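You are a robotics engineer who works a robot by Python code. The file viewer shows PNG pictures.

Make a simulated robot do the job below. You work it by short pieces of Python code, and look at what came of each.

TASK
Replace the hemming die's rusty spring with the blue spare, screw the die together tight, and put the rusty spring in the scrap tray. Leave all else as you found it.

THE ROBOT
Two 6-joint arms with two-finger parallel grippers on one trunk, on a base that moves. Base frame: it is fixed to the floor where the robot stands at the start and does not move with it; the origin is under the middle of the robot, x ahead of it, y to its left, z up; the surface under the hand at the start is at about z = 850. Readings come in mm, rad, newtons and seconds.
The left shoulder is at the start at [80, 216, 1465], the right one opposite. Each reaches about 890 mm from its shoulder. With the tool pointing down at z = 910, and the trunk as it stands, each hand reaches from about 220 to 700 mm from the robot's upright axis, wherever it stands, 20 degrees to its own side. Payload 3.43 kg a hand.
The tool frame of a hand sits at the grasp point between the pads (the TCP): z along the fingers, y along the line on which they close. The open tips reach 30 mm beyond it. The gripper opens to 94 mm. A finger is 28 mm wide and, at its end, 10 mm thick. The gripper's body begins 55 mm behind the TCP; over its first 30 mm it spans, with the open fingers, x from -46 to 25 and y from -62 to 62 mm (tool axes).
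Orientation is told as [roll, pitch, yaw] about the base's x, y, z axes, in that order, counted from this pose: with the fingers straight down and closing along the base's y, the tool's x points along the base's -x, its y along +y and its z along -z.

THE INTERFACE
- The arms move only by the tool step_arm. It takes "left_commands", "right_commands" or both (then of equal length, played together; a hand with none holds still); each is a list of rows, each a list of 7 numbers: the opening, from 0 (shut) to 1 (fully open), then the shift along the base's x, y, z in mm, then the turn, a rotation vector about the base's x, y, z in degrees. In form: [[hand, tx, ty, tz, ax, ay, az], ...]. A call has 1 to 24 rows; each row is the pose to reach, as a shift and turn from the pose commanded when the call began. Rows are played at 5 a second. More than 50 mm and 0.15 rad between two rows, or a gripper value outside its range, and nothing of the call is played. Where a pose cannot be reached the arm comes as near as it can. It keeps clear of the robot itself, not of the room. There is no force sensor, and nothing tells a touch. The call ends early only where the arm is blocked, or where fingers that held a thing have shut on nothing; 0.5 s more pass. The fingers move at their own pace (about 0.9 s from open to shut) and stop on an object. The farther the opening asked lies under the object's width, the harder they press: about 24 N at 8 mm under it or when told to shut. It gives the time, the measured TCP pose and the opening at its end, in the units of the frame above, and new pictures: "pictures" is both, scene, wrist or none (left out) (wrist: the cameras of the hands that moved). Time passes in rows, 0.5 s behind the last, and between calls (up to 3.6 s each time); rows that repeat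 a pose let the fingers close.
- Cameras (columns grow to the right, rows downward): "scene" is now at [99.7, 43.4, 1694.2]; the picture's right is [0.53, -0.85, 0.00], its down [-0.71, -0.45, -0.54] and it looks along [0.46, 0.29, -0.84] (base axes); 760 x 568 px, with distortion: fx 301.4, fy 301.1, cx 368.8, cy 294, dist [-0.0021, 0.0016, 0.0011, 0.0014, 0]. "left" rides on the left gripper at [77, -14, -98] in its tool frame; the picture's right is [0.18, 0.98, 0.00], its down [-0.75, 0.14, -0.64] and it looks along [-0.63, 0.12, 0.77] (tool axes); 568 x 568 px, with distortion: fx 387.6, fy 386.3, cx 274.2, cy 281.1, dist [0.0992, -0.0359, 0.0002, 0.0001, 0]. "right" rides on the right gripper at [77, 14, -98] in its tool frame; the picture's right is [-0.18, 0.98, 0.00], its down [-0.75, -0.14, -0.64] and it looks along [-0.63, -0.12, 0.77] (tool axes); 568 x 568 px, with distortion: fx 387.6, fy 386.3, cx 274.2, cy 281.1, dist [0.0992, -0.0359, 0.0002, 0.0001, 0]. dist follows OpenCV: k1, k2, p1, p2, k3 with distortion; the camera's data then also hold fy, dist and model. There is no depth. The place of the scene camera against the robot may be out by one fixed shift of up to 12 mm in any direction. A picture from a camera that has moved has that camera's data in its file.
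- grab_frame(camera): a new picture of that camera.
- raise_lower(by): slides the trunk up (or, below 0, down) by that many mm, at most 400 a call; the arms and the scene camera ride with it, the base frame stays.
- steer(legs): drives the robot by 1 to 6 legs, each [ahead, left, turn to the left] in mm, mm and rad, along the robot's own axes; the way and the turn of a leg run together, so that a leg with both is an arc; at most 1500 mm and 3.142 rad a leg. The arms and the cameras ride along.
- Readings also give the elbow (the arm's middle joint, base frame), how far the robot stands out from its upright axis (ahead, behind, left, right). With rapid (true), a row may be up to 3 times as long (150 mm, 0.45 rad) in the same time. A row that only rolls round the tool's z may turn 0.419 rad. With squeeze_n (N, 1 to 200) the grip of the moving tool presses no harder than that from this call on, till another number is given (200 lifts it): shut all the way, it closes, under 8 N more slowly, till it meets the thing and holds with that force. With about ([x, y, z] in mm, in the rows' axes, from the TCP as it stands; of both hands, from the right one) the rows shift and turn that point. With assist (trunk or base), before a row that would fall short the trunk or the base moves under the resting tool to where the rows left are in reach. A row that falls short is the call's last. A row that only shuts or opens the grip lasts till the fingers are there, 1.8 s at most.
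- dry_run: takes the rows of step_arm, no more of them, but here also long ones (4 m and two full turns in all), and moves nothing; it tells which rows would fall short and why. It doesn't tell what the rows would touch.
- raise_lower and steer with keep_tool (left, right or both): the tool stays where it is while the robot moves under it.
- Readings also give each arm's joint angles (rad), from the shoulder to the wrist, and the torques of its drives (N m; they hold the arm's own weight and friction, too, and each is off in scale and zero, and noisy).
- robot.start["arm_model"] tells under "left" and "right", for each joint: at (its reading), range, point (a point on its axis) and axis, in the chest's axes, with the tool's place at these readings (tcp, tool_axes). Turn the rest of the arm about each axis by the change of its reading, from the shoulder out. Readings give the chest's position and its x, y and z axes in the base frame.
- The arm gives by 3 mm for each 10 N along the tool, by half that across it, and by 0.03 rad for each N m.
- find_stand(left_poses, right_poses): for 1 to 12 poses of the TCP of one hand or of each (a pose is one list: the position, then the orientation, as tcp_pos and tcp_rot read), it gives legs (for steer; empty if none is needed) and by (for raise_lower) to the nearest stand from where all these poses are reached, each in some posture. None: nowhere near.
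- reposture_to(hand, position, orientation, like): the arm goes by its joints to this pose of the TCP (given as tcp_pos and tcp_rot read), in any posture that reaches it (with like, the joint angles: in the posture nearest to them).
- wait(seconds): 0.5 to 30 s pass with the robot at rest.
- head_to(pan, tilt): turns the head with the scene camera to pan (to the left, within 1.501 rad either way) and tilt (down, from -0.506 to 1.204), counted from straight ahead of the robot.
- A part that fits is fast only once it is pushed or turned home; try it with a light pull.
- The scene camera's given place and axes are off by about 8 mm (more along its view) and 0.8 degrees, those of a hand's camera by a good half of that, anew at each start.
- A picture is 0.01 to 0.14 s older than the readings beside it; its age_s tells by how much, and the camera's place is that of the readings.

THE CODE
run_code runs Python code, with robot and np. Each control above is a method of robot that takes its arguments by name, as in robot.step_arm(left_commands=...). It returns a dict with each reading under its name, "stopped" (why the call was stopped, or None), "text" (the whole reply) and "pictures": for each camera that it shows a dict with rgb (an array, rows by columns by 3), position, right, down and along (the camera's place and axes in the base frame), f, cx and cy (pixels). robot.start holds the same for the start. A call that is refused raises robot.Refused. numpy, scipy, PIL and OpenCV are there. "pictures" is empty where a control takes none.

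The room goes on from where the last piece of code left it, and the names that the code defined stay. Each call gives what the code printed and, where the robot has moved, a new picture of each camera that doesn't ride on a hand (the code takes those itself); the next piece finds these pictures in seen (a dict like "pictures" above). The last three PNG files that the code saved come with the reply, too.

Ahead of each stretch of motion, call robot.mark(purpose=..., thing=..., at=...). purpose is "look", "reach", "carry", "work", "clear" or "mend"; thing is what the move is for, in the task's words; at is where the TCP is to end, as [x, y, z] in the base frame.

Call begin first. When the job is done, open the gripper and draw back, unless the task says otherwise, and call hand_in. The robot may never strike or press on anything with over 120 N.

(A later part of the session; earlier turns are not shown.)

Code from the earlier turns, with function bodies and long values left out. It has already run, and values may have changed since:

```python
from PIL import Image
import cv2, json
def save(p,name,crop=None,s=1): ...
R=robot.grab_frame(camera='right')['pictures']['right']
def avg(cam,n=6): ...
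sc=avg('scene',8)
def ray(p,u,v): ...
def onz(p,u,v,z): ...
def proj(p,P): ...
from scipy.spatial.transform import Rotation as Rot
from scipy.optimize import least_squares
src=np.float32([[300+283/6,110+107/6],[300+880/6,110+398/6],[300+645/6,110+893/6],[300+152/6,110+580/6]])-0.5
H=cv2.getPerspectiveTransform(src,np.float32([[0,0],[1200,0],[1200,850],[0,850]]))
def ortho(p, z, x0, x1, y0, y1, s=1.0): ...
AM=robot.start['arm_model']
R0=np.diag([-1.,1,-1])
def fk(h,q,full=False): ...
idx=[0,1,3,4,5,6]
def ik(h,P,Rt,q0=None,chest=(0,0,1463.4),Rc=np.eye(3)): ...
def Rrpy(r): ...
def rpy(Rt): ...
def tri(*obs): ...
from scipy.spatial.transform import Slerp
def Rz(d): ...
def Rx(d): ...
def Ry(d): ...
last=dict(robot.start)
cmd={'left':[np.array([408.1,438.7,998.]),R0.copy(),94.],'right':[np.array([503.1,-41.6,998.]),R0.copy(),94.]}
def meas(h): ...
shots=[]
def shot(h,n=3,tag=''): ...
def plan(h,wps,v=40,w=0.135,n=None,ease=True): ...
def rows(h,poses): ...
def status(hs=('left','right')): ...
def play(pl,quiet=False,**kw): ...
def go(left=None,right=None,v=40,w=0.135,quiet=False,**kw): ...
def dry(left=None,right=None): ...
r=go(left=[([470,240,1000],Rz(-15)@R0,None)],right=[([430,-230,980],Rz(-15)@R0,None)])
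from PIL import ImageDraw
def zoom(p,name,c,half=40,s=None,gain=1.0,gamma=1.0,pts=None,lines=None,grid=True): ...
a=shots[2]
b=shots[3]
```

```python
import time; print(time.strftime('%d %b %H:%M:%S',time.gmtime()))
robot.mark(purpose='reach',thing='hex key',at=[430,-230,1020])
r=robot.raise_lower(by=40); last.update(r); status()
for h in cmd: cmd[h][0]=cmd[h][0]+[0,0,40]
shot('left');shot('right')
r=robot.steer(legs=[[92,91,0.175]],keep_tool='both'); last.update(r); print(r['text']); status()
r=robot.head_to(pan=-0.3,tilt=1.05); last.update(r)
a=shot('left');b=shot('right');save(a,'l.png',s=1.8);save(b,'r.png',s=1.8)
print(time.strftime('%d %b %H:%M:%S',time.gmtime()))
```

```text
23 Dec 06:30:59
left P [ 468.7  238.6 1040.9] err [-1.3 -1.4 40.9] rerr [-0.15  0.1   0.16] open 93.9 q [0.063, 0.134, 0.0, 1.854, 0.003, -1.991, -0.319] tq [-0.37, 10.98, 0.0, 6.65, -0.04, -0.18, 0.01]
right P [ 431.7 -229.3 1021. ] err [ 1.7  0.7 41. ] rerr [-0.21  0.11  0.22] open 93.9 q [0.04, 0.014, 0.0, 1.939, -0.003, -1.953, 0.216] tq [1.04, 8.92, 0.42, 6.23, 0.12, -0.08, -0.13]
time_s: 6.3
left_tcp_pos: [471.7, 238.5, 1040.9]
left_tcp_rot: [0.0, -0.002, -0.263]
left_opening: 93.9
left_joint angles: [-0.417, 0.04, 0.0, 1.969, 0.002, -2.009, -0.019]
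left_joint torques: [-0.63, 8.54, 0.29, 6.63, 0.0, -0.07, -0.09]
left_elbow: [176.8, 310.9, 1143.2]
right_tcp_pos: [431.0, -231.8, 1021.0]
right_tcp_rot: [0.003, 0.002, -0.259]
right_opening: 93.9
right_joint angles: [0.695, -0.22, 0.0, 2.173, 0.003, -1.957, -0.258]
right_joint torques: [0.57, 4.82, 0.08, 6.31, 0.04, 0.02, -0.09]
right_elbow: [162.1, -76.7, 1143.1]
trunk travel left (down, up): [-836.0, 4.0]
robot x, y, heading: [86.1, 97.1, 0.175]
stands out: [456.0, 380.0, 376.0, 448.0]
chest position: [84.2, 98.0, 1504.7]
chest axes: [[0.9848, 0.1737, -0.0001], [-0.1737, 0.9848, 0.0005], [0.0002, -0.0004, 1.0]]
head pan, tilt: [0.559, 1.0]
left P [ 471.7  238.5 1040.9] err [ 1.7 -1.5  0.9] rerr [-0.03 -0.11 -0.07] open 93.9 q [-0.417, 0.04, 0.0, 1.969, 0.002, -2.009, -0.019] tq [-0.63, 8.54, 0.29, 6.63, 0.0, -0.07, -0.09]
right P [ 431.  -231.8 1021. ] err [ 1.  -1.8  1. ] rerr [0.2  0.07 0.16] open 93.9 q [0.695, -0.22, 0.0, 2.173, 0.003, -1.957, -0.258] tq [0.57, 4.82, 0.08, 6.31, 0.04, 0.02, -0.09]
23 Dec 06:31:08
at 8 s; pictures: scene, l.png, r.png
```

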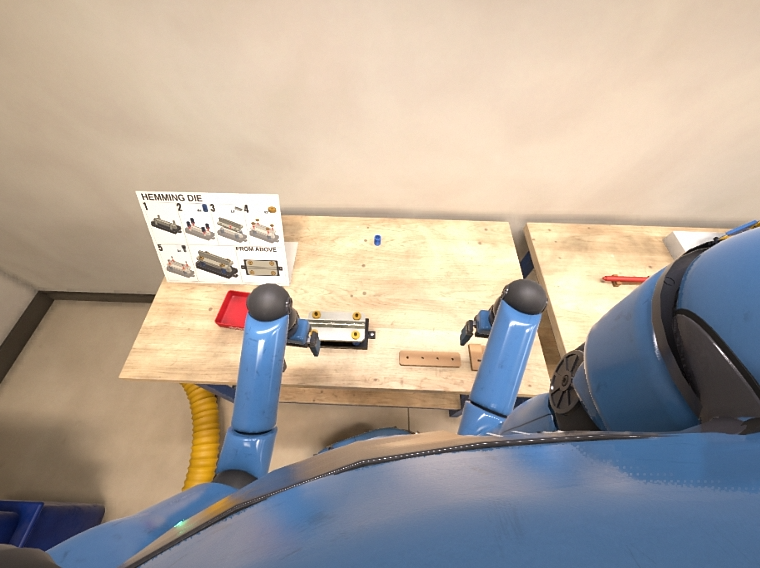

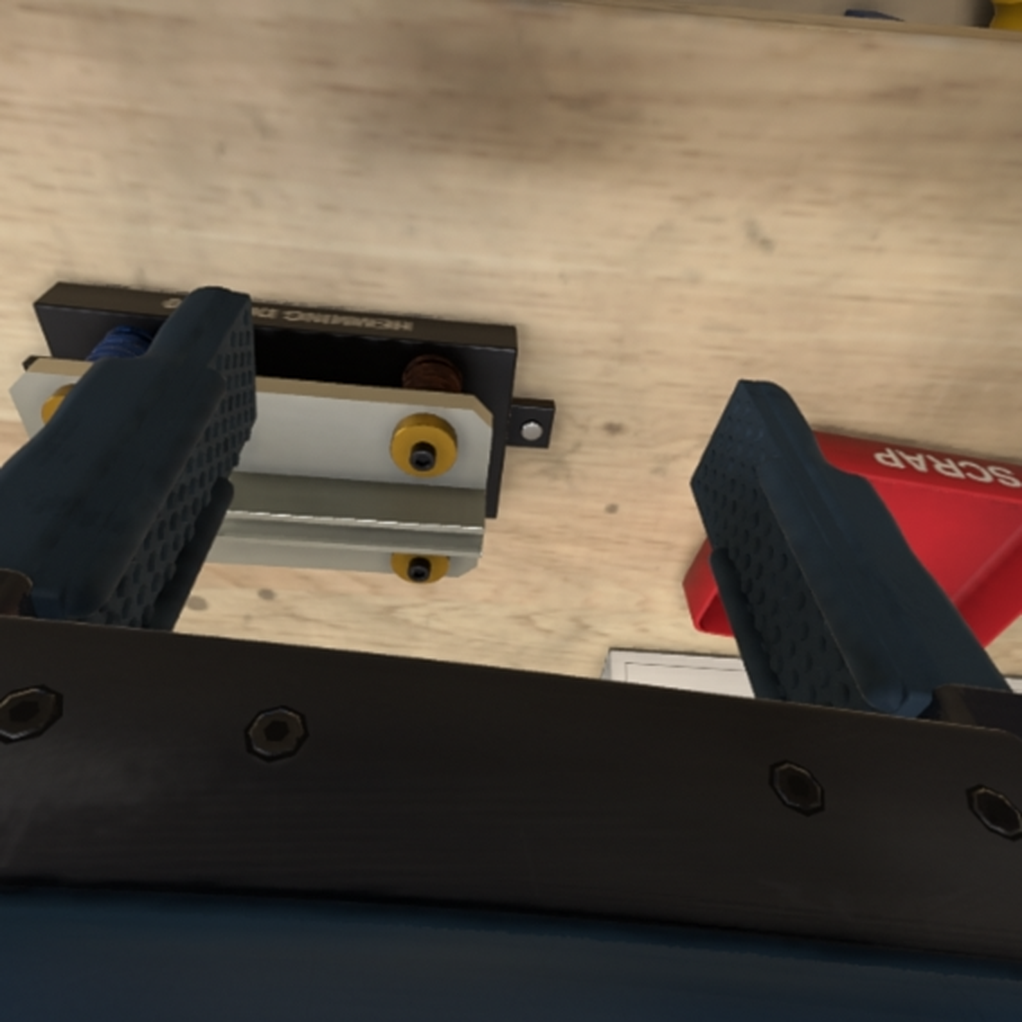

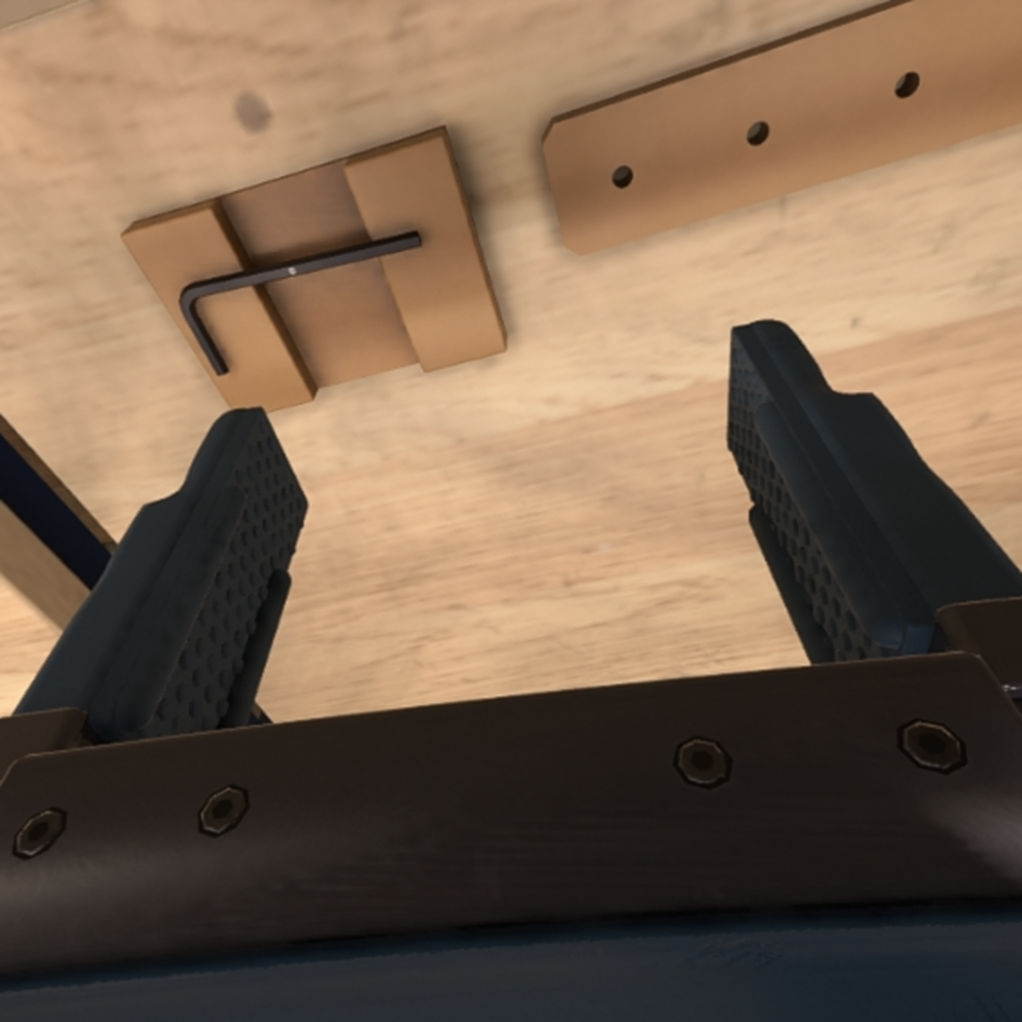

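```python
CH=np.array([84.5,97.8,1503.5]); RC=Rz(10.02)
def IK(h,P,Rt,q0=None,dz=0): return ik(h,P,Rt,last[h+'_joint angles'] if q0 is None else q0,CH+[0,0,dz],RC)
print(IK('left',[545,165,1030],Rz(-18)@R0),IK('right',[420,-285,960],Rz(78)@R0))
robot.mark(purpose='reach',thing='hex key',at=[420,-285,960])
r=go(left=[([545,165,1030],Rz(-18)@R0,None)],right=[([420,-285,960],Rz(78)@R0,60)])
a=shot('left');b=shot('right');save(a,'l.png',s=1.8);save(b,'r.png',s=1.8)
```

```text
(array([-0.537,  0.282,  0.   ,  1.622,  0.   , -1.905,  0.048]), np.float64(5.258172327675765e-13)) (array([ 0.873, -0.191,  0.   ,  1.953, -0.   , -1.762, -2.06 ]), np.float64(1.4898937522217168e-13))
left P [ 544.8  163.4 1029.7] err [-0.2 -1.6 -0.3] rerr [ 0.16 -0.23  0.07] open 93.9 q [-0.541, 0.283, 0.0, 1.62, -0.005, -1.899, 0.051] tq [-0.66, 13.85, 0.0, 6.77, -0.05, 0.05, 0.02]
right P [ 422.3 -287.5  960.7] err [ 2.3 -2.5  0.7] rerr [0.15 0.44 0.09] open 61.1 q [0.874, -0.18, 0.0, 1.944, -0.002, -1.773, -2.063] tq [0.44, 5.08, 0.15, 6.76, 0.03, 0.12, -0.12]
t 11.0 chest [84.3, 98.3, 1504.7]
at 11 s; pictures: scene, l.png, r.png
```

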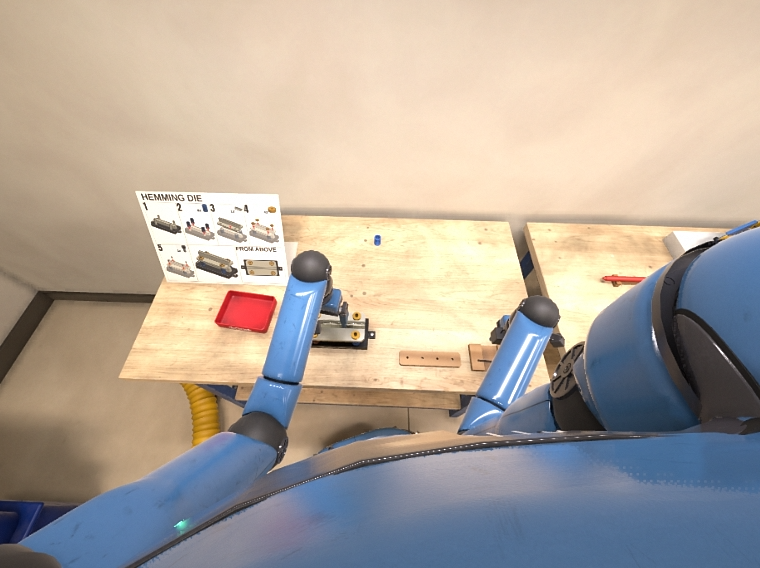

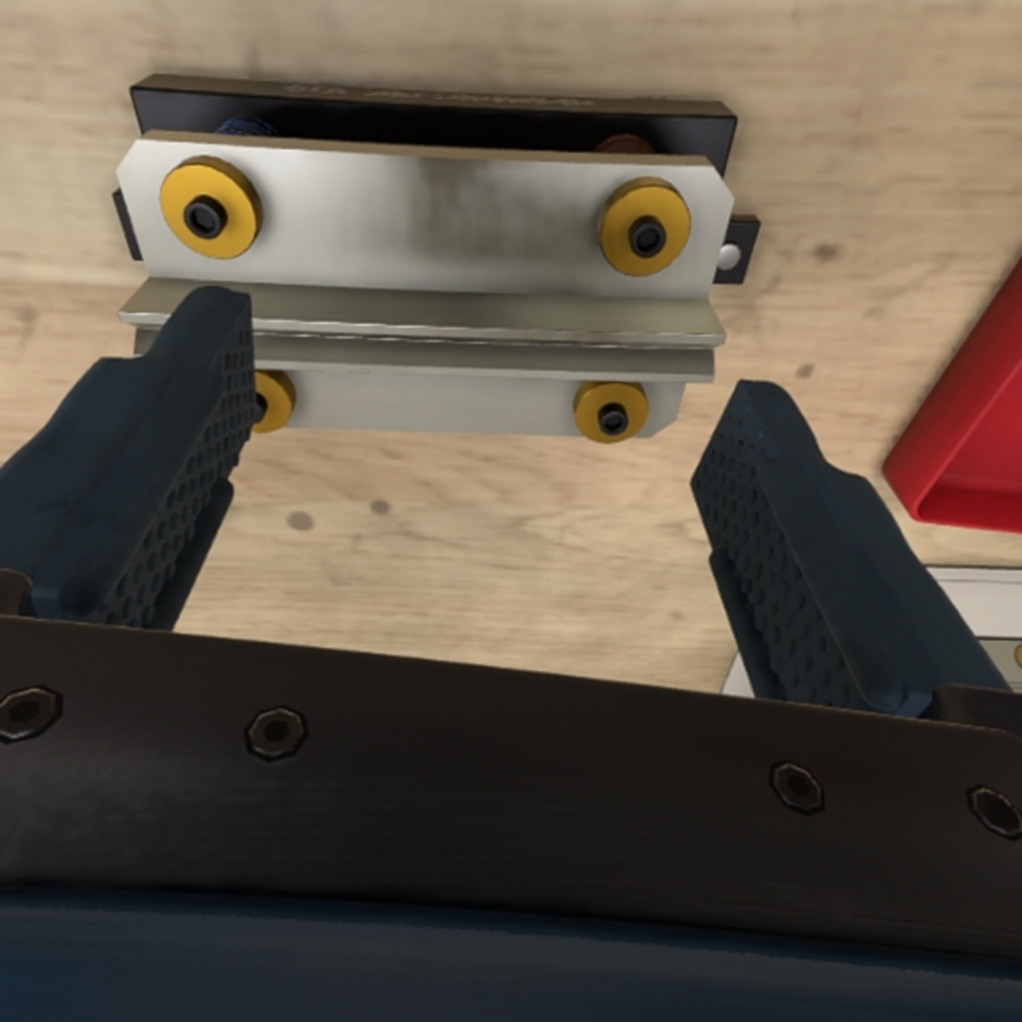

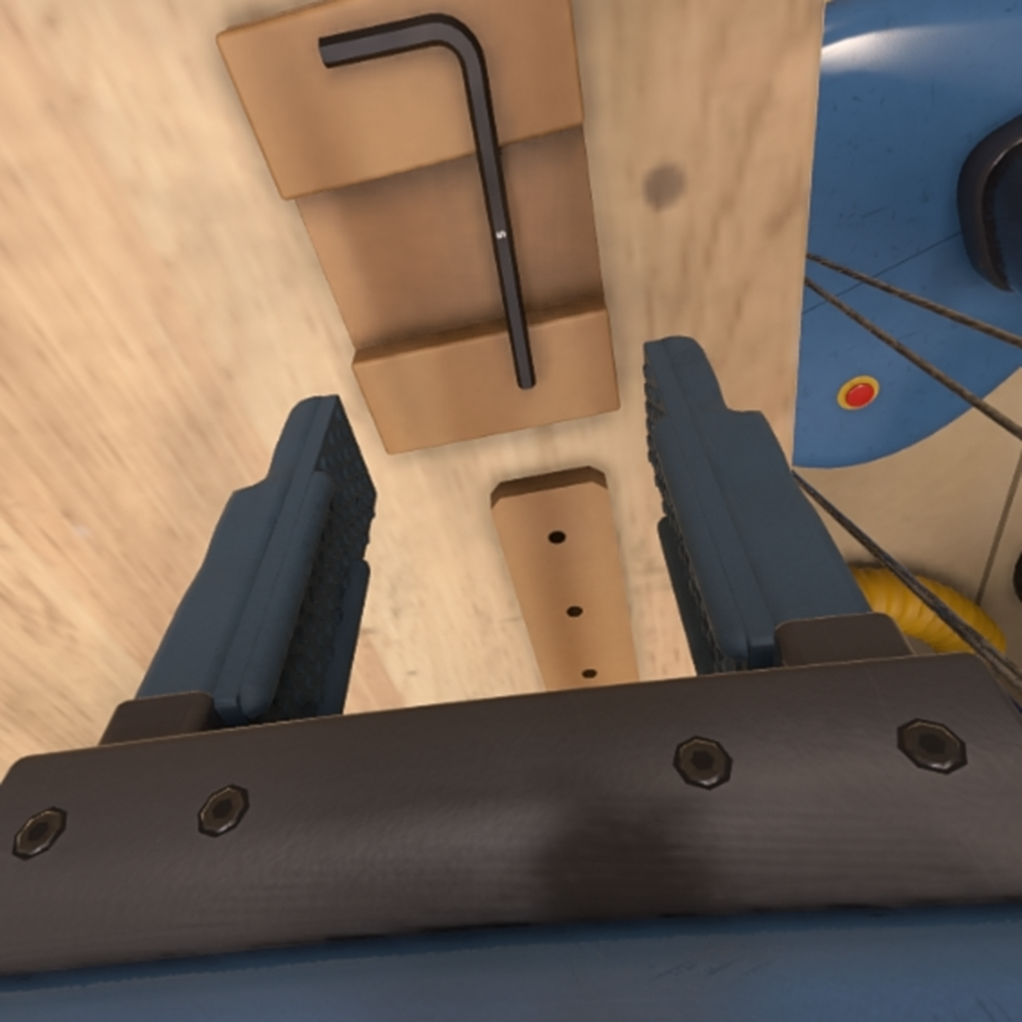

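```python
def sheet(items,name,half=16,cols=4,**kw):
    s=kw.pop('s',None) or max(2,int(1280/cols/(2*half)))
    ims=[zoom(p,None,c,half,s=s,pts=[c],**kw) for p,c in items]
    w=ims[0].width; rws=(len(ims)+cols-1)//cols
    S=Image.new('RGB',(w*cols,w*rws))
    for i,im in enumerate(ims): S.paste(im,((i%cols)*w,(i//cols)*w))
    S.save(name); print(name,'scale',s,'tile',w)
it=[(shots[8],(139,163)),(shots[6],(142,233)),(shots[8],(409,212)),(shots[8],(384,268)),
    (shots[7],(145,226)),(shots[7],(171,279)),(shots[7],(406,182)),(shots[7],(404,245)),
    (shots[9],(186,220)),(shots[9],(208,274)),(shots[9],(357,191)),(shots[9],(359,250))]
sheet(it,'a.png',gain=1.5,gamma=.6)
zoom(shots[9],'b.png',(284,290),(200,130),s=3,gain=2,gamma=.7)
```

```text
a.png scale 10 tile 320
b.png u=83.5+X/3 v=159.5+Y/3
at 11 s; pictures: a.png, b.png
```

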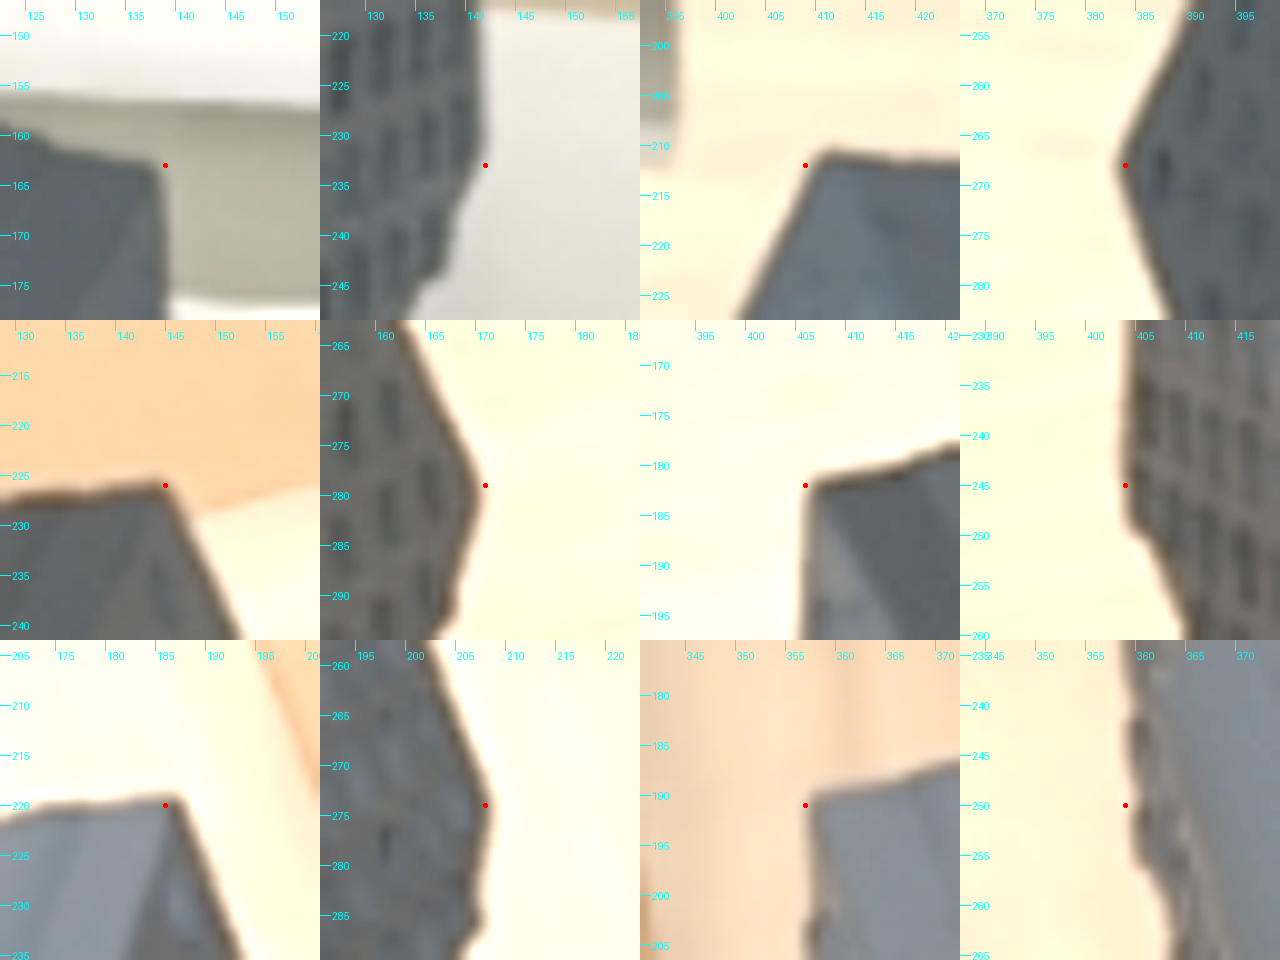

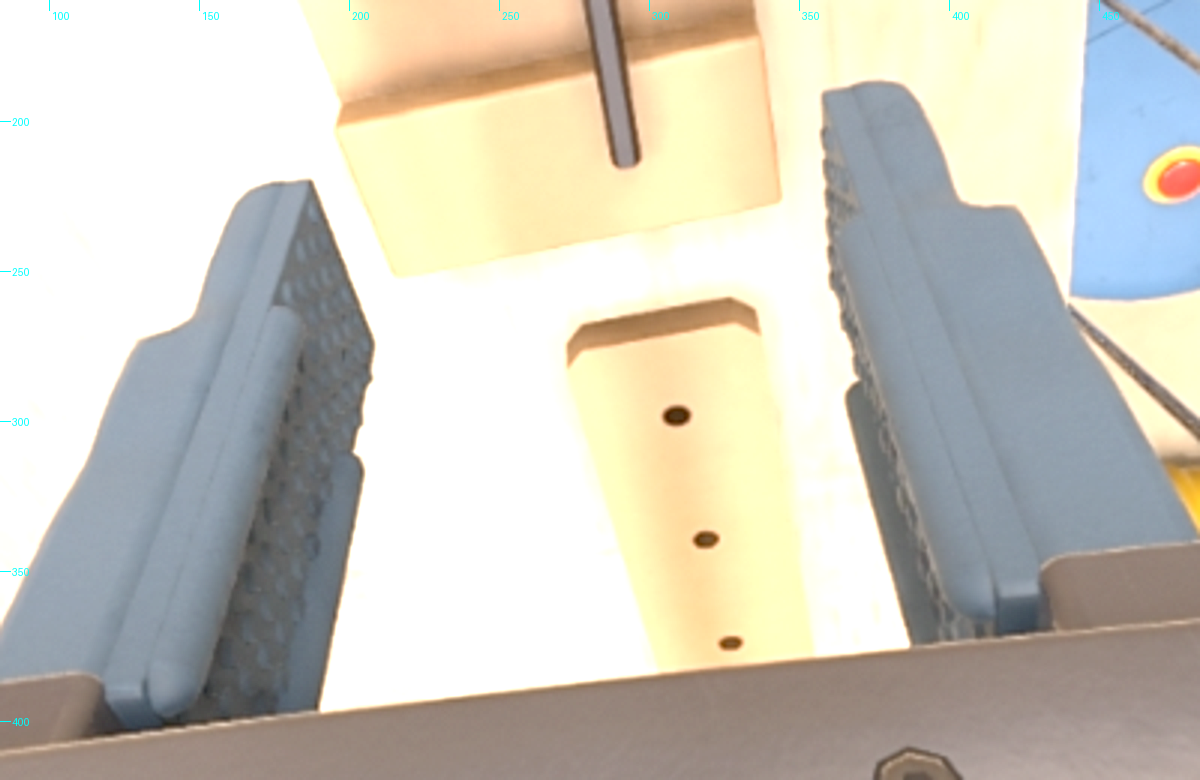

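```python
from scipy.sparse import lil_matrix
# nominal mounts from the picture data
def camR(p):
    M=np.stack([p['right'],p['down'],p['along']],1); U,_,Vt=np.linalg.svd(M); return U@Vt
MN={}
for h in('left','right'):
    ts=[p['R'].T@(p['position']-p['P']) for p in shots if p['h']==h]; rs=Rot.from_matrix([p['R'].T@camR(p) for p in shots if p['h']==h])
    MN[h]=(np.mean(ts,0),rs.mean().as_matrix()); print(h,MN[h][0],np.std(ts,0),(rs*rs.mean().inv()).magnitude())
FO=[('left',93.9,-1,1,138.5,163),('left',93.9,-1,-1,142.2,232.5),('left',93.9,1,1,410.6,211.3),('left',93.9,1,-1,383,267.8),
('right',93.9,-1,1,145.3,225.5),('right',93.9,-1,-1,171.2,279.3),('right',93.9,1,1,406.2,181.6),('right',93.9,1,-1,403.6,248),
('right',61.1,-1,1,187.3,218.8),('right',61.1,-1,-1,208.7,274),('right',61.1,1,1,357.3,190)]
def pj(c):
    c=np.atleast_2d(c); a=c[:,0]/c[:,2]; b=c[:,1]/c[:,2]; r2=a*a+b*b
    k1,k2,p1,p2=0.0992,-0.0359,0.0002,0.0001; f=1+k1*r2+k2*r2*r2
    return np.stack([(a*f+2*p1*a*b+p2*(r2+2*a*a))*387.6+274.2,(b*f+p1*(r2+2*b*b)+2*p2*a*b)*386.3+281.1],1)
def setcam(p,C,Rc):
    p['position']=C; p['right'],p['down'],p['along']=Rc[:,0],Rc[:,1],Rc[:,2]; return p
def box(c,yaw,hx,hy,z0,z1):
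    return np.array([np.r_[np.array(c)+Rz(yaw)[:2,:2]@[sx*hx,sy*hy],z] for sx in(-1,1) for sy in(-1,1) for z in(z0,z1)])
OB=[box((560,145),-8,62,122,850,875),box((560,145),-8,56,96,850,930),box((560,145),-8,16,96,850,958),box((453,-120),-9,30,100,850,860),box((425,-303),-9,45,65,850,868),box((672,432),-13,72,92,850,885),box((900,520),-8,135,240,850,1100)]
def tmask(p):
    x=p['rgb'].astype(float); m=((x[...,0]>x[...,2]*1.12)&(x[...,0]>95)&(x[...,0]<x[...,2]*2.1)).astype(np.uint8)
    for B in OB+p.get('ob',[]):
        c=(B-p['position'])@camR(p)
        if c[:,2].max()<10: continue
        c[:,2]=np.maximum(c[:,2],10)
        uv=c[:,:2]/c[:,2:]; r2=np.minimum((uv**2).sum(1,keepdims=True),1.3); uv=uv*(1+.0992*r2-.0359*r2*r2)*387+[274.2,281.1]
        cv2.fillConvexPoly(m,cv2.convexHull(np.clip(uv,-2e4,2e4).astype(np.int32)),0)
    e=(340,400) if p['h']=='left' else (422,358)
    cv2.fillConvexPoly(m,np.int32([[0,e[0]],[568,e[1]],[568,568],[0,568]]),0)
    return cv2.erode(m,np.ones((5,5),np.uint8),borderValue=0)
X0,X1,Y0,Y1,SS=320,1040,-560,700,1.5
TZ=850.
def tort(p):
    q=dict(p); g=np.log(p['rgb'].astype(np.float32).mean(2)+5); q['rgb']=np.dstack([g,tmask(p).astype(np.float32)])
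    o=ortho(q,TZ,X0,X1,Y0,Y1,SS); m=(o[...,1]>.9)
    xs=np.arange(X1,X0,-1/SS)[:,None]; ys=np.arange(Y1,Y0,-1/SS)[None]
    m&=(xs>400+ys*0.15)&(np.hypot(xs-p['position'][0],ys-p['position'][1])<1.7*(p['position'][2]-TZ))
    m=m.astype(np.float32); G=lambda s:cv2.GaussianBlur(o[...,0]*m,(0,0),s)/(cv2.GaussianBlur(m,(0,0),s)+1e-6)
    return (G(1.0)-G(6))*m,m
HP=24
TR={}  # grid key -> dict(patch, obs)
def track(p,sr=14,add=True):
    o,m=tort(p); ok=cv2.erode(m,np.ones((2*HP+5,2*HP+5),np.uint8)); n=0;k=0
    for t in TR.values():
        if t['ref']!=p['i']: t['obs'].pop(p['i'],None)
    for i in range(45,o.shape[0]-45,24):
        for j in range(45,o.shape[1]-45,24):
            if not ok[i,j]: continue
            W=lambda i,j:[X1-i/SS,Y1-j/SS,TZ]
            t=TR.get((i,j))
            if t is None:
                if add: TR[i,j]=dict(patch=o[i-HP:i+HP+1,j-HP:j+HP+1].copy(),ref=p['i'],X=np.array(W(i,j)),obs={p['i']:proj(p,W(i,j))[0]})
                continue
            if t['ref']==p['i']: continue
            k+=1
            c=cv2.matchTemplate(o[i-HP-sr:i+HP+sr+1,j-HP-sr:j+HP+sr+1],t['patch'],cv2.TM_CCOEFF_NORMED)
            a,b=np.unravel_index(c.argmax(),c.shape)
            if c[a,b]<.75 or min(a,b)==0 or max(a,b)==2*sr: continue
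            g=np.array([c[a+1,b]-c[a-1,b],c[a,b+1]-c[a,b-1]])/2; hxy=(c[a+1,b+1]+c[a-1,b-1]-c[a+1,b-1]-c[a-1,b+1])/4
            Hh=np.array([[c[a+1,b]+c[a-1,b]-2*c[a,b],hxy],[hxy,c[a,b+1]+c[a,b-1]-2*c[a,b]]])
            if np.linalg.eigvalsh(-Hh)[0]<.006: continue
            d=-np.linalg.solve(Hh,g)
            if abs(d).max()>1.5: continue
            t['obs'][p['i']]=proj(p,W(i+a-sr+d[0],j+b-sr+d[1]))[0]; n+=1
    return n,k
for p in shots: print(p['i'],p['h'],track(p))
MT={h:(MN[h][0].copy(),MN[h][1].copy()) for h in MN}
PT={}  # named 3D points: name -> dict(X, obs)
FW=[12.,30.]
def BA(use=None,verbose=True):
    global TZ
    S=[p for p in shots if use is None or p['i'] in use]; si={p['i']:k for k,p in enumerate(S)}
    T=[t for t in TR.values() if sum(i in si for i in t['obs'])>1]; N=[t for t in PT.values() if sum(i in si for i in t['obs'])>1]
    ob=[(si[i],k,*uv) for k,t in enumerate(T+N) for i,uv in t['obs'].items() if i in si]; ob=np.array(ob); oi=ob[:,0].astype(int); ok=ob[:,1].astype(int)
    hs=np.array([p['h']=='right' for p in S]).astype(int); n0=15; n1=n0+6*len(S); n2=n1+2*len(T)
    x=np.zeros(n2+3*len(N))
    for k,h in enumerate(('left','right')):
        x[6*k:6*k+3]=MT[h][0]-MN[h][0]; x[6*k+3:6*k+6]=Rot.from_matrix(MT[h][1]@MN[h][1].T).as_rotvec()*200
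    x[12]=TZ;x[13:15]=FW; x[n0:n1]=np.ravel([p.get('d',np.zeros(6)) for p in S]); x[n1:n2]=np.ravel([t['X'][:2] for t in T]); x[n2:]=np.ravel([t['X'] for t in N])
    Ps=np.array([p['P'] for p in S]); Rs=np.array([p['R'] for p in S])
    def un(x):
        mt=np.array([MN[h][0]+x[6*k:6*k+3] for k,h in enumerate(('left','right'))]); mr=np.array([Rot.from_rotvec(x[6*k+3:6*k+6]/200).as_matrix()@MN[h][1] for k,h in enumerate(('left','right'))])
        d=x[n0:n1].reshape(-1,6); P=Ps+d[:,:3]; Rr=Rot.from_rotvec(d[:,3:]/200).as_matrix()@Rs
        C=P+np.einsum('nij,nj->ni',Rr,mt[hs]); Rc=Rr@mr[hs]
        X=np.r_[np.c_[x[n1:n2].reshape(-1,2),np.full(len(T),x[12])],x[n2:].reshape(-1,3)]
        return mt,mr,d,P,Rr,C,Rc,X
    def f(x):
        mt,mr,d,P,Rr,C,Rc,X=un(x)
        r=(pj(np.einsum('ni,nij->nj',X[ok]-C[oi],Rc[oi]))-ob[:,2:]).ravel()/.35
        r=np.sign(r)*np.sqrt(2*np.log1p(r*r/2))
        fo=[(pj((np.array([sx*x[13],sy*o/2,x[14]])-mt[int(h=='right')])@mr[int(h=='right')])[0]-[u,v])/.5 for h,o,sy,sx,u,v in FO]
        return np.r_[r,(d/[.7,.7,.5,.35,.35,.35]).ravel(),np.ravel(fo),x[:12]/np.tile([3,3,3,1.2,1.2,1.2],2),(x[14]-30)/.3]
    r=f(x); Sp=lil_matrix((len(r),len(x)),dtype=int)
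    for m in range(len(ob)):
        c=list(range(6*hs[oi[m]],6*hs[oi[m]]+6))+[12]+list(range(n0+6*oi[m],n0+6*oi[m]+6))+([n1+2*ok[m],n1+2*ok[m]+1] if ok[m]<len(T) else [n2+3*(ok[m]-len(T))+e for e in range(3)])
        Sp[2*m,c]=1;Sp[2*m+1,c]=1
    for m in range(6*len(S)): Sp[2*len(ob)+m,n0+m]=1
    Sp[2*len(ob)+6*len(S):,:n0]=1
    from scipy.optimize._numdiff import approx_derivative,group_columns
    import scipy.sparse as sp, scipy.sparse.linalg as spl
    Sp=Sp.tocsr(); gr=group_columns(Sp); lam=1e-3
    for it in range(60):
        r=f(x); J=approx_derivative(f,x,method='2-point',abs_step=1e-4,sparsity=(Sp,gr)); Hh=(J.T@J).tocsc()
        dx=-spl.spsolve(Hh+1e-4*sp.eye(len(x)),J.T@r); st=1
        while st>.01 and (f(x+st*dx)**2).sum()>(r**2).sum(): st*=.5
        x=x+st*dx
        if (r**2).sum()-(f(x)**2).sum()<.02: break
    mt,mr,d,P,Rr,C,Rc,X=un(x)
    for k,h in enumerate(('left','right')): MT[h]=(mt[k],mr[k])
    for k,p in enumerate(S): p['d']=d[k].copy(); p['Pt'],p['Rt']=P[k],Rr[k]; setcam(p,C[k],Rc[k])
    for k,t in enumerate(T+N): t['X']=X[k].copy()
    TZ=x[12]; FW[:]=x[13:15]
    for t in TR.values():
        if len(t['obs'])==1: t['X']=onz(shots[t['ref']],*t['obs'][t['ref']],TZ)
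    if verbose:
        e=pj(np.einsum('ni,nij->nj',X[ok]-C[oi],Rc[oi]))-ob[:,2:]
        sd=np.sqrt(np.diag(spl.splu((Hh+1e-6*sp.eye(len(x))).tocsc()).solve(np.eye(len(x),15))[:15]))
        print('it',it,'nobs',len(ob),'med err',np.median(abs(e)),'\nmount',x[:15],'\nsd',sd); print('finger res',(r[2*len(ob)+6*len(S):][:2*len(FO)]*.5).round(1))
        for p in S[-10:]: print(p['i'],p['h'],p['d'].round(2),'vs cmd',(p['Pt']-p['cP']).round(1),Rot.from_matrix(p['Rt']@p['cR'].T).as_rotvec(degrees=True).round(2))
BA()
TR.clear()
for p in shots: print(track(p),end='')
BA()
```

```text
left [ 76.275 -14.31  -96.703] [0.777 0.982 0.534] [0.004 0.002 0.002 0.002 0.004]
right [ 77.256  15.126 -97.588] [0.671 0.772 0.532] [0.003 0.001 0.002 0.002 0.003]
0 left (0, 0)
1 right (0, 0)
2 left (9, 9)
3 right (4, 4)
4 left (68, 68)
5 right (105, 105)
6 left (88, 88)
7 right (168, 169)
8 left (10, 10)
9 right (24, 24)
it 23 nobs 742 med err 0.01925826337532044 
mount [ -2.156   1.269   3.92    0.318  -0.972   0.38    3.445  -0.821   3.9     0.679  -0.561  -0.261 847.404  13.44   29.921] 
sd [0.324 0.438 0.429 0.5   0.473 0.371 0.243 0.254 0.384 0.255 0.31  0.321 0.565 0.069 0.297]
finger res [ 0.3  0.4  0.  -0.4  0.  -0.9 -0.3  1.  -0.5 -0.3 -0.3  0.8  0.1  0.4 -0.  -1.8  0.5 -0.2  0.7  0.6 -0.5  0.7]
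0 left [ 0.47 -0.47  0.46 -0.1  -0.34 -0.12] vs cmd [ 0.8 -0.1  0.6] [ 0.03  0.02 -0.15]
1 right [-0.84  0.34  0.19  0.05  0.09 -0.14] vs cmd [-0.   0.  -0.3] [-0.04 -0.03  0.02]
2 left [-0.31 -0.68 -0.08 -0.17 -0.01 -0.01] vs cmd [-0.1 -0.6  0.5] [-0.06  0.18  0.16]
3 right [ 0.51  0.29 -0.3   0.03  0.    0.04] vs cmd [1.3 0.6 1.3] [-0.12 -0.02  0.23]
4 left [ 0.61  0.96 -0.36 -0.01  0.28  0.12] vs cmd [-0.7 -0.4  0.5] [-0.15  0.18  0.2 ]
5 right [-0.4  -0.51 -0.16 -0.01 -0.26  0.08] vs cmd [1.3 0.2 0.8] [-0.21  0.04  0.24]
6 left [-1.4  -0.02  0.01  0.14  0.1   0.12] vs cmd [ 0.3 -1.   0.9] [-0.1  -0.05 -0.04]
7 right [ 0.56  0.75 -0.06  0.12  0.09 -0.35] vs cmd [ 1.6 -0.7  1.1] [0.23 0.09 0.06]
8 left [ 0.41  0.18  0.09  0.14 -0.07 -0.14] vs cmd [ 0.2 -1.4 -0.2] [ 0.2  -0.25  0.03]
9 right [ 0.4  -0.83  0.22  0.08  0.05  0.04] vs cmd [ 2.7 -3.3  0.9] [0.17 0.45 0.11]
(0, 0)(0, 0)(9, 9)(5, 5)(69, 69)(100, 100)(90, 90)(159, 159)(8, 8)(21, 21)it 2 nobs 718 med err 0.018087738836328526 
mount [ -2.138   1.279   3.94    0.327  -1.006   0.391   3.425  -0.832   3.882   0.663  -0.527  -0.262 847.378  13.439  29.921] 
sd [0.328 0.447 0.43  0.511 0.479 0.374 0.249 0.26  0.386 0.262 0.321 0.324 0.57  0.069 0.297]
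finger res [ 0.2  0.4  0.  -0.4  0.  -0.9 -0.3  1.  -0.5 -0.3 -0.3  0.8  0.1  0.4 -0.  -1.8  0.5 -0.2  0.7  0.6 -0.5  0.6]
0 left [ 0.46 -0.44  0.44 -0.1  -0.33 -0.16] vs cmd [ 0.8 -0.   0.5] [ 0.03  0.02 -0.16]
1 right [-0.8   0.3   0.12  0.06  0.07 -0.13] vs cmd [ 0.  -0.  -0.4] [-0.04 -0.04  0.02]
2 left [-0.32 -0.66 -0.09 -0.19 -0.03  0.  ] vs cmd [-0.1 -0.6  0.5] [-0.07  0.17  0.16]
3 right [ 0.5   0.28 -0.27  0.05 -0.01  0.06] vs cmd [1.3 0.6 1.3] [-0.11 -0.03  0.24]
4 left [ 0.6   0.97 -0.36 -0.01  0.27  0.14] vs cmd [-0.7 -0.4  0.5] [-0.15  0.18  0.2 ]
5 right [-0.39 -0.51 -0.1   0.   -0.26  0.07] vs cmd [1.3 0.2 0.9] [-0.21  0.04  0.24]
6 left [-1.41 -0.04  0.02  0.16  0.1   0.14] vs cmd [ 0.3 -1.   0.9] [-0.09 -0.05 -0.03]
7 right [ 0.57  0.74 -0.01  0.14  0.09 -0.35] vs cmd [ 1.6 -0.7  1.2] [0.24 0.09 0.06]
8 left [ 0.4   0.16  0.06  0.14 -0.05 -0.16] vs cmd [ 0.2 -1.4 -0.2] [ 0.2  -0.25  0.02]
9 right [ 0.39 -0.78  0.2   0.05  0.01 -0.  ] vs cmd [ 2.7 -3.3  0.9] [0.17 0.44 0.09]
at 11 s; pictures: none, as the robot has not moved
```

```python
for i in range(3): print(robot.grab_frame(camera='right')['pictures']['right']['position'])
P,Rt=meas('right'); print(P+Rt@[77,14,-98])
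k=lambda u,v:(u/1.8-.5,v/1.8-.5)
it=[(shots[3],k(264,319)),(shots[7],k(292,271)),(shots[9],k(501,234)),(shots[9],k(525,387)),
(shots[3],k(413,424)),(shots[7],k(424,372)),(shots[9],k(353,361)),(shots[3],k(409,286)),
(shots[3],k(295,445)),(shots[7],k(314,398)),(shots[9],k(287,199)),(shots[9],k(323,52))]
print([np.round(c,1) for p,c in it])
sheet(it,'a.png',gain=1.1)
zoom(shots[8],'b.png',(355,160),(80,100),s=5,gain=1.2,gamma=.9)
zoom(shots[2],'c.png',(240,290),(80,100),s=5,gain=1.2,gamma=.8)
```

```text
[ 392.7 -359.3 1058.9]
[ 392.7 -359.3 1058.9]
[ 392.7 -359.3 1058.9]
[ 393.463 -360.213 1058.732]
[array([146.2, 176.7]), array([161.7, 150.1]), array([277.8, 129.5]), array([291.2, 214.5]), array([228.9, 235.1]), array([235.1, 206.2]), array([195.6, 200.1]), array([226.7, 158.4]), array([163.4, 246.7]), array([173.9, 220.6]), array([158.9, 110.1]), array([178.9,  28.4])]
a.png scale 10 tile 320
b.png u=274.5+X/5 v=59.5+Y/5
c.png u=159.5+X/5 v=189.5+Y/5
at 11 s; pictures: a.png, b.png, c.png
```

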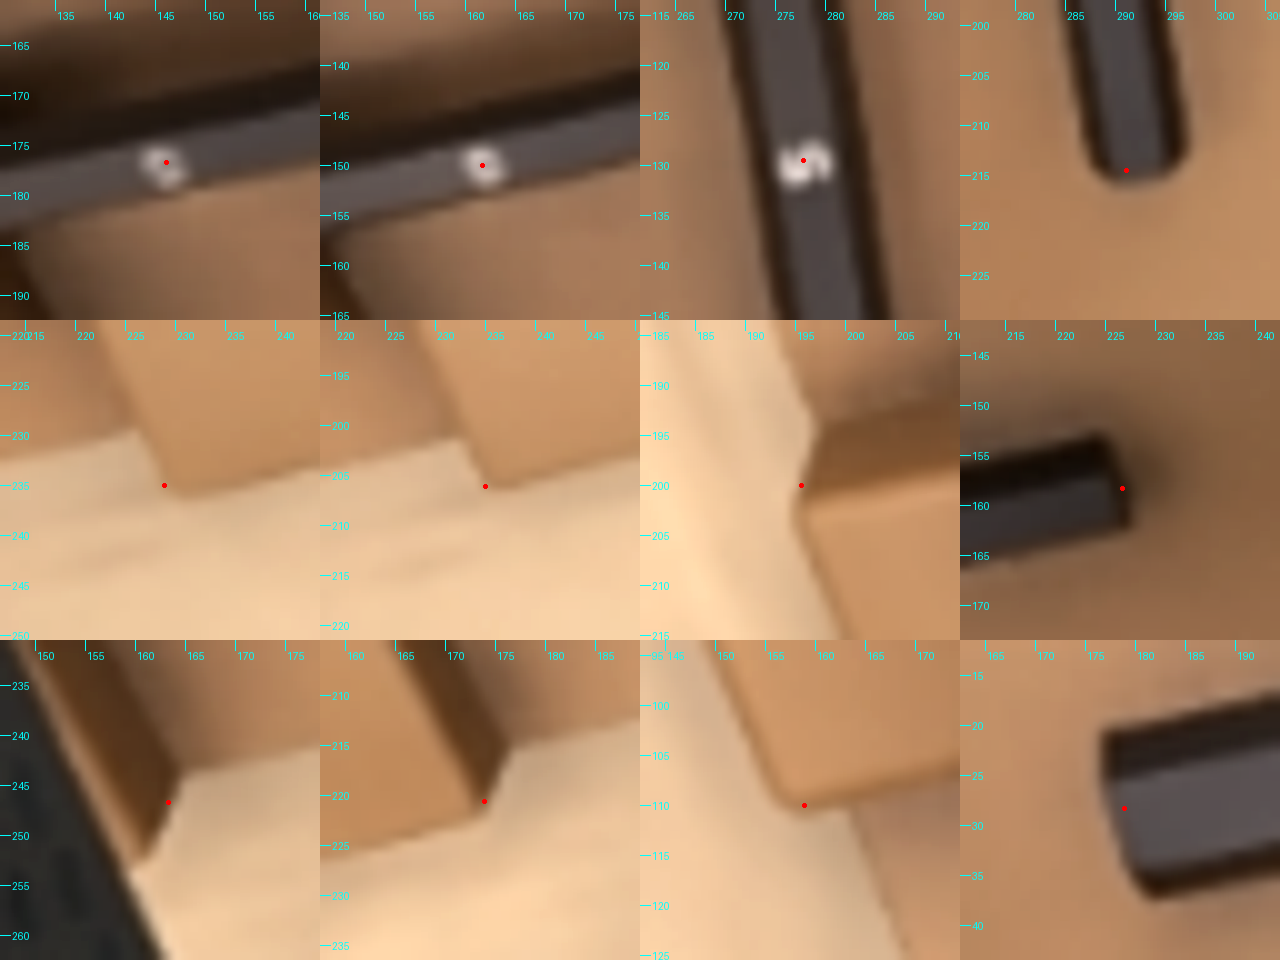

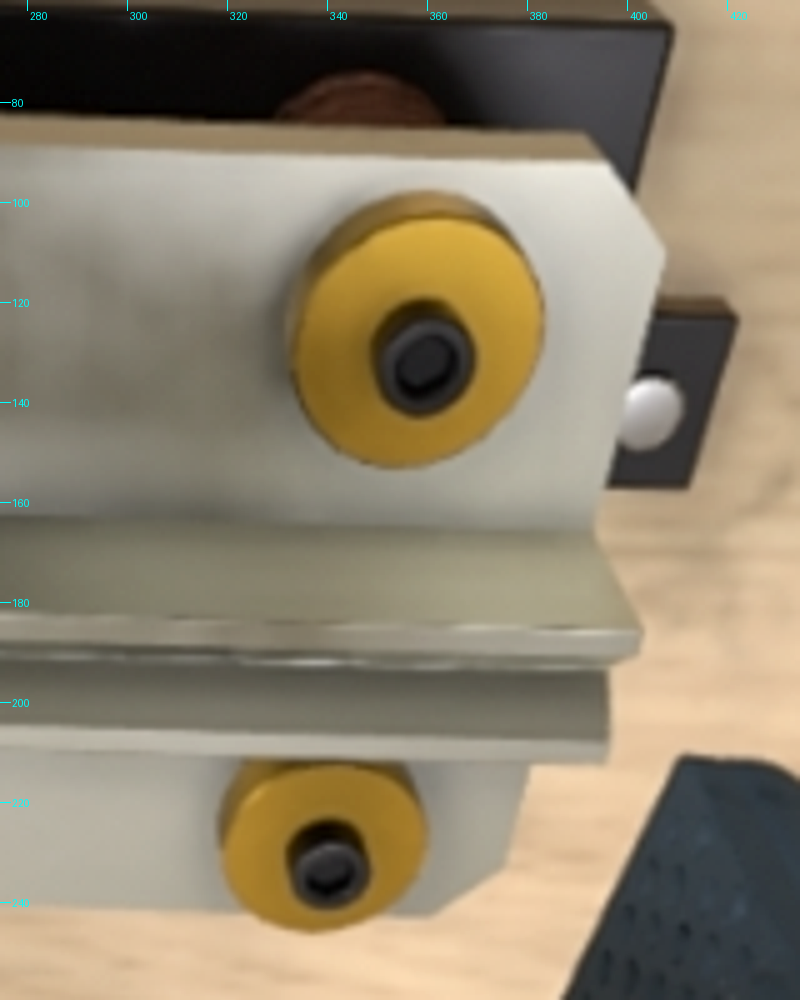

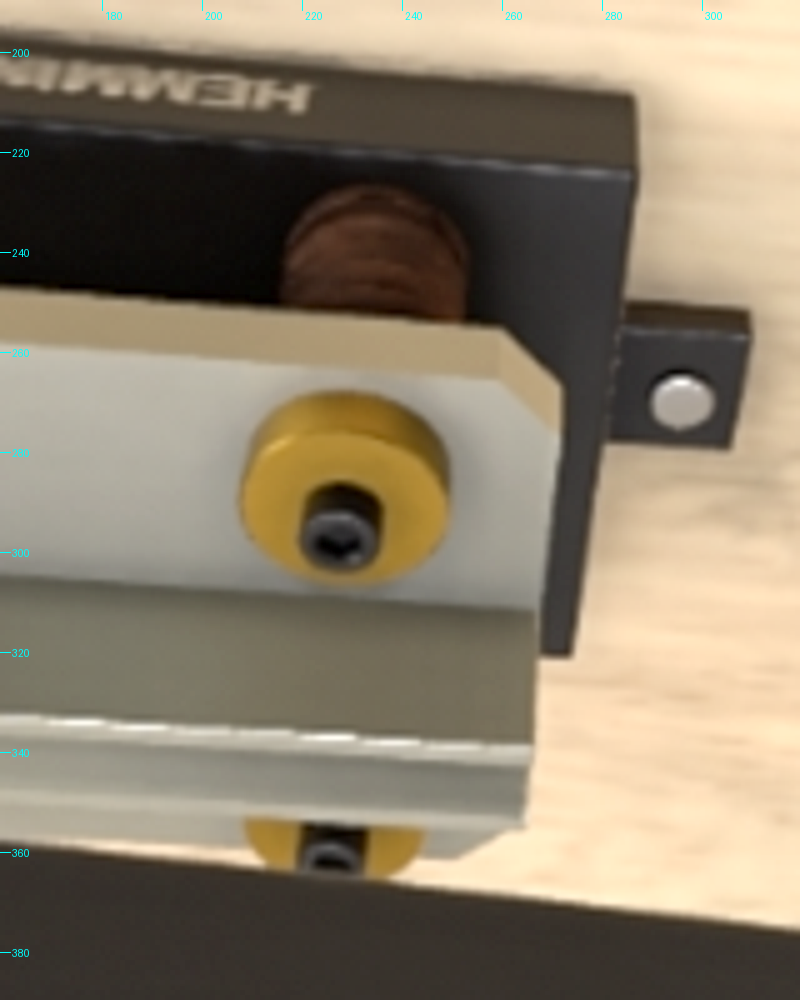

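```python
def pt(name,**o):
    obs={int(k[1:]):np.array(v,float) for k,v in o.items()}
    t=PT.setdefault(name,dict(obs={})); t['obs'].update(obs)
    if len(t['obs'])>1: t['X'],e=tri(*[(shots[i],*uv) for i,uv in t['obs'].items()]); print(name,t['X'].round(1),e)
B=lambda X,Y:(274.5+X/5,59.5+Y/5); C=lambda X,Y:(159.5+X/5,189.5+Y/5)
pt('five',s3=(146,177.1),s7=(162,150.2),s9=(277.9,130.0))
pt('blockA',s3=(229.8,236.9),s7=(235.3,206.9),s9=(195,201.8))
pt('gapA',s3=(226.2,229.3),s7=(232.7,201.2),s9=(197.2,194.6))
pt('blockB',s3=(160.8,253),s7=(173.8,222.2),s9=(157,111.5))
pt('keyend',s3=(226.8,160),s9=(291.8,216))
pt('FL',s2=(227.2,298),s8=B(424,364))
pt('BL',s2=C(332,860),s8=B(329,874))
pt('baseFL',s2=C(637,174),s8=B(674,26))
pt('lugL1',s2=C(752,337),s8=B(739,316))
pt('lugL2',s2=C(734,449),s8=B(689,489))
pt('plateFL',s2=C(499,381),s8=B(609,163))
pt('ribfoot',s2=C(536,611),s8=B(593,530))
pt('ribtop',s2=C(533,748),s8=B(644,630))
pt('ribback',s2=C(523,828),s8=B(607,763))
BA()
for n,t in PT.items(): print(n,t['X'].round(1))
zk=PT['five']['X'][2]
print('short tip',onz(shots[9],178,30.3,zk), 'bend', onz(shots[9],*k(474,85),zk), onz(shots[9],*k(420,36),zk))
print('FR',onz(shots[8],*k(204,218),PT['FL']['X'][2]))
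```

```text
five [ 414.9 -303.5  866.5] [0.01, 0.08, 0.07]
blockA [ 473.  -283.1  860.6] [0.23, 0.21, 0.43]
gapA [ 470.8 -284.5  855. ] [0.69, 0.14, 0.62]
blockB [ 464.5 -330.9  861.8] [0.21, 0.23, 0.05]
keyend [ 425.4 -257.2  865.8] [0.1, 0.1]
FL [544.9 206.4 927.4] [0.16, 0.16]
BL [604.5 196.4 925.9] [0.02, 0.02]
baseFL [533.4 242.9 869.6] [0.07, 0.07]
lugL1 [572.  258.6 855.9] [0.0, 0.0]
lugL2 [595.8 255.5 853.8] [0.0, 0.0]
plateFL [533.3 225.9 913.6] [0.01, 0.01]
ribfoot [570.5 227.1 914.6] [0.1, 0.1]
ribtop [571.  227.1 937.4] [0.09, 0.09]
ribback [586.3 224.6 937.1] [0.25, 0.25]
it 4 nobs 750 med err 0.018850034639768865 
mount [ -2.039   1.324   3.984   0.376  -1.157   0.421   3.455  -0.849   3.898   0.643  -0.573  -0.268 847.417  13.442  29.92 ] 
sd [0.321 0.434 0.429 0.501 0.468 0.363 0.242 0.257 0.385 0.258 0.309 0.323 0.566 0.069 0.297]
finger res [ 0.2  0.4  0.  -0.4  0.  -0.9 -0.3  1.  -0.5 -0.3 -0.3  0.8  0.1  0.4 -0.  -1.8  0.5 -0.2  0.7  0.6 -0.5  0.6]
0 left [ 0.46 -0.48  0.42 -0.11 -0.31 -0.14] vs cmd [ 0.8 -0.1  0.5] [ 0.03  0.03 -0.15]
1 right [-0.8   0.29  0.13  0.05  0.08 -0.14] vs cmd [-0.  -0.  -0.4] [-0.04 -0.03  0.02]
2 left [-0.31 -0.66 -0.01 -0.23 -0.04  0.  ] vs cmd [-0.1 -0.6  0.6] [-0.08  0.17  0.16]
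3 right [ 0.5   0.3  -0.31  0.03 -0.03  0.05] vs cmd [1.3 0.6 1.3] [-0.12 -0.03  0.23]
4 left [ 0.57  0.97 -0.29 -0.02  0.26  0.15] vs cmd [-0.7 -0.4  0.6] [-0.16  0.17  0.2 ]
5 right [-0.42 -0.51 -0.09  0.   -0.25  0.08] vs cmd [1.3 0.2 0.9] [-0.21  0.04  0.24]
6 left [-1.43 -0.04  0.09  0.15  0.09  0.15] vs cmd [ 0.3 -1.   1. ] [-0.1  -0.05 -0.03]
7 right [ 0.53  0.71  0.02  0.16  0.1  -0.33] vs cmd [ 1.5 -0.7  1.2] [0.24 0.09 0.07]
8 left [ 0.46  0.2  -0.13  0.2  -0.06 -0.21] vs cmd [ 0.3 -1.4 -0.4] [ 0.22 -0.25  0.01]
9 right [ 0.46 -0.76  0.16  0.06  0.01 -0.01] vs cmd [ 2.8 -3.3  0.9] [0.17 0.44 0.09]
five [ 415.  -303.5  866.5]
blockA [ 473.2 -283.2  860.4]
gapA [ 470.6 -284.3  855.5]
blockB [ 464.5 -330.9  861.8]
keyend [ 425.4 -257.2  865.8]
FL [544.8 206.3 927.7]
BL [604.2 196.3 926.3]
baseFL [533.5 242.9 869.8]
lugL1 [572.  258.6 856.1]
lugL2 [595.8 255.4 854. ]
plateFL [533.3 225.9 913.8]
ribfoot [570.4 227.  914.8]
ribtop [571.  227.1 937.6]
ribback [586.3 224.6 937.3]
short tip [ 437.529 -354.19   866.533] bend [ 408.284 -336.454  866.533] [ 415.638 -349.156  866.533]
FR [524.487  89.308 927.653]
at 11 s; pictures: none, as the robot has not moved
```

```python
NOM={}
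for h,sg in(('left',-1),('right',1)):
    NOM[h]=(np.array([77.,14*sg,-98]),MN[h][1])
def setpose(p,P,Rt):
    p['Pt'],p['Rt']=P,Rt; return setcam(p,P+Rt@MT[p['h']][0],Rt@MT[p['h']][1])
XOB=[]
def solvepose(p):
    ob=[(t['X'],t['obs'][p['i']]) for t in list(TR.values())+list(PT.values()) if p['i'] in t['obs'] and t.get('ref')!=p['i'] and 'X' in t]
    if len(ob)<3: return 0,None
    X=np.array([o[0] for o in ob]); U=np.array([o[1] for o in ob]); mt,mr=MT[p['h']]
    def un(d): return p['P']+d[:3],Rot.from_rotvec(d[3:]/200).as_matrix()@p['R']
    def e(d):
        P,Rt=un(d); return (pj((X-P-Rt@mt)@(Rt@mr))-U).ravel()
    def f(d):
        r=e(d)/.4; return np.r_[np.sign(r)*np.sqrt(2*np.log1p(r*r/2)),d/[.6,.6,.4,.3,.3,.3]]
    d=least_squares(lambda d:np.r_[e(d)/1.,d/[.6,.6,.4,.3,.3,.3]],np.zeros(6)).x
    d=least_squares(f,d).x; p['d']=d; setpose(p,*un(d)); return len(ob),round(float(np.median(abs(e(d)))),2)
def loc(h,tag='',quiet=False,n=3):
    p=shot(h,n,tag); p['raw']=(np.array(p['position']),camR(p))
    R2=camR(p)@NOM[h][1].T; 
    p['R']=Rot.from_matrix([p['R'],R2]).mean().as_matrix(); P2=p['position']-R2@NOM[h][0]; p['P1']=p['P'].copy(); p['P2']=P2; p['P']=(p['P']+P2)/2
    setpose(p,p['P'],p['R']); track(p,sr=8,add=False); s=solvepose(p); track(p,sr=8)
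    if not quiet: print('shot',p['i'],h,s,'true',p['Pt'].round(2),'vs cmd',(p['Pt']-p['cP']).round(2),Rot.from_matrix(p['Rt']@p['cR'].T).as_rotvec(degrees=True).round(2),'| read',(p['P1']-p['Pt']).round(1),(P2-p['Pt']).round(1))
    return p
ku=np.array([.219,.976,0]);ku/=np.linalg.norm(ku); KC=np.array([405.3,-346.9,864.]); ks=np.cross(ku,[0,0,1])
Rg=Rot.from_rotvec(ku*np.radians(8)).as_matrix()@Rz(77.3)@R0; print(Rg,ks)
Pg=KC+57*ku-25*Rg[:,2]
OFF={'right':np.array([1.5,-2.,0.8]),'left':np.array([.3,-1.2,0.])}
robot.mark(purpose='reach',thing='hex key',at=Pg.round().tolist())
go(right=[(Pg-14*Rg[:,2]-OFF['right'],Rg,18)])
b=loc('right'); save(b,'r.png',s=1.8)
print('key in tool',b['Rt'].T@(KC+57*ku-b['Pt']))
```

```text
[[-0.22  -0.966 -0.136]
 [-0.976  0.218  0.03 ]
 [ 0.     0.139 -0.99 ]] [ 0.976 -0.219  0.   ]
right P [ 420.7 -291.4  904.3] err [-0.9 -0.9  2.5] rerr [-0.09  0.1   0.05] open 17.7 q [0.845, -0.101, 0.0, 1.684, -0.063, -1.709, -2.025] tq [0.63, 6.19, 0.15, 6.44, 0.02, 0.0, -0.15]
t 12.0 chest [83.6, 98.4, 1503.5]
shot 10 right (9, 0.13) true [ 422.19 -293.04  904.39] vs cmd [ 0.61 -2.57  2.57] [-0.15  0.1   0.02] | read [-1.5  1.6 -0.1] [-2.6  2.   0.3]
key in tool [-0.872 -1.027 40.65 ]
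at 12 s; pictures: scene, r.png
```

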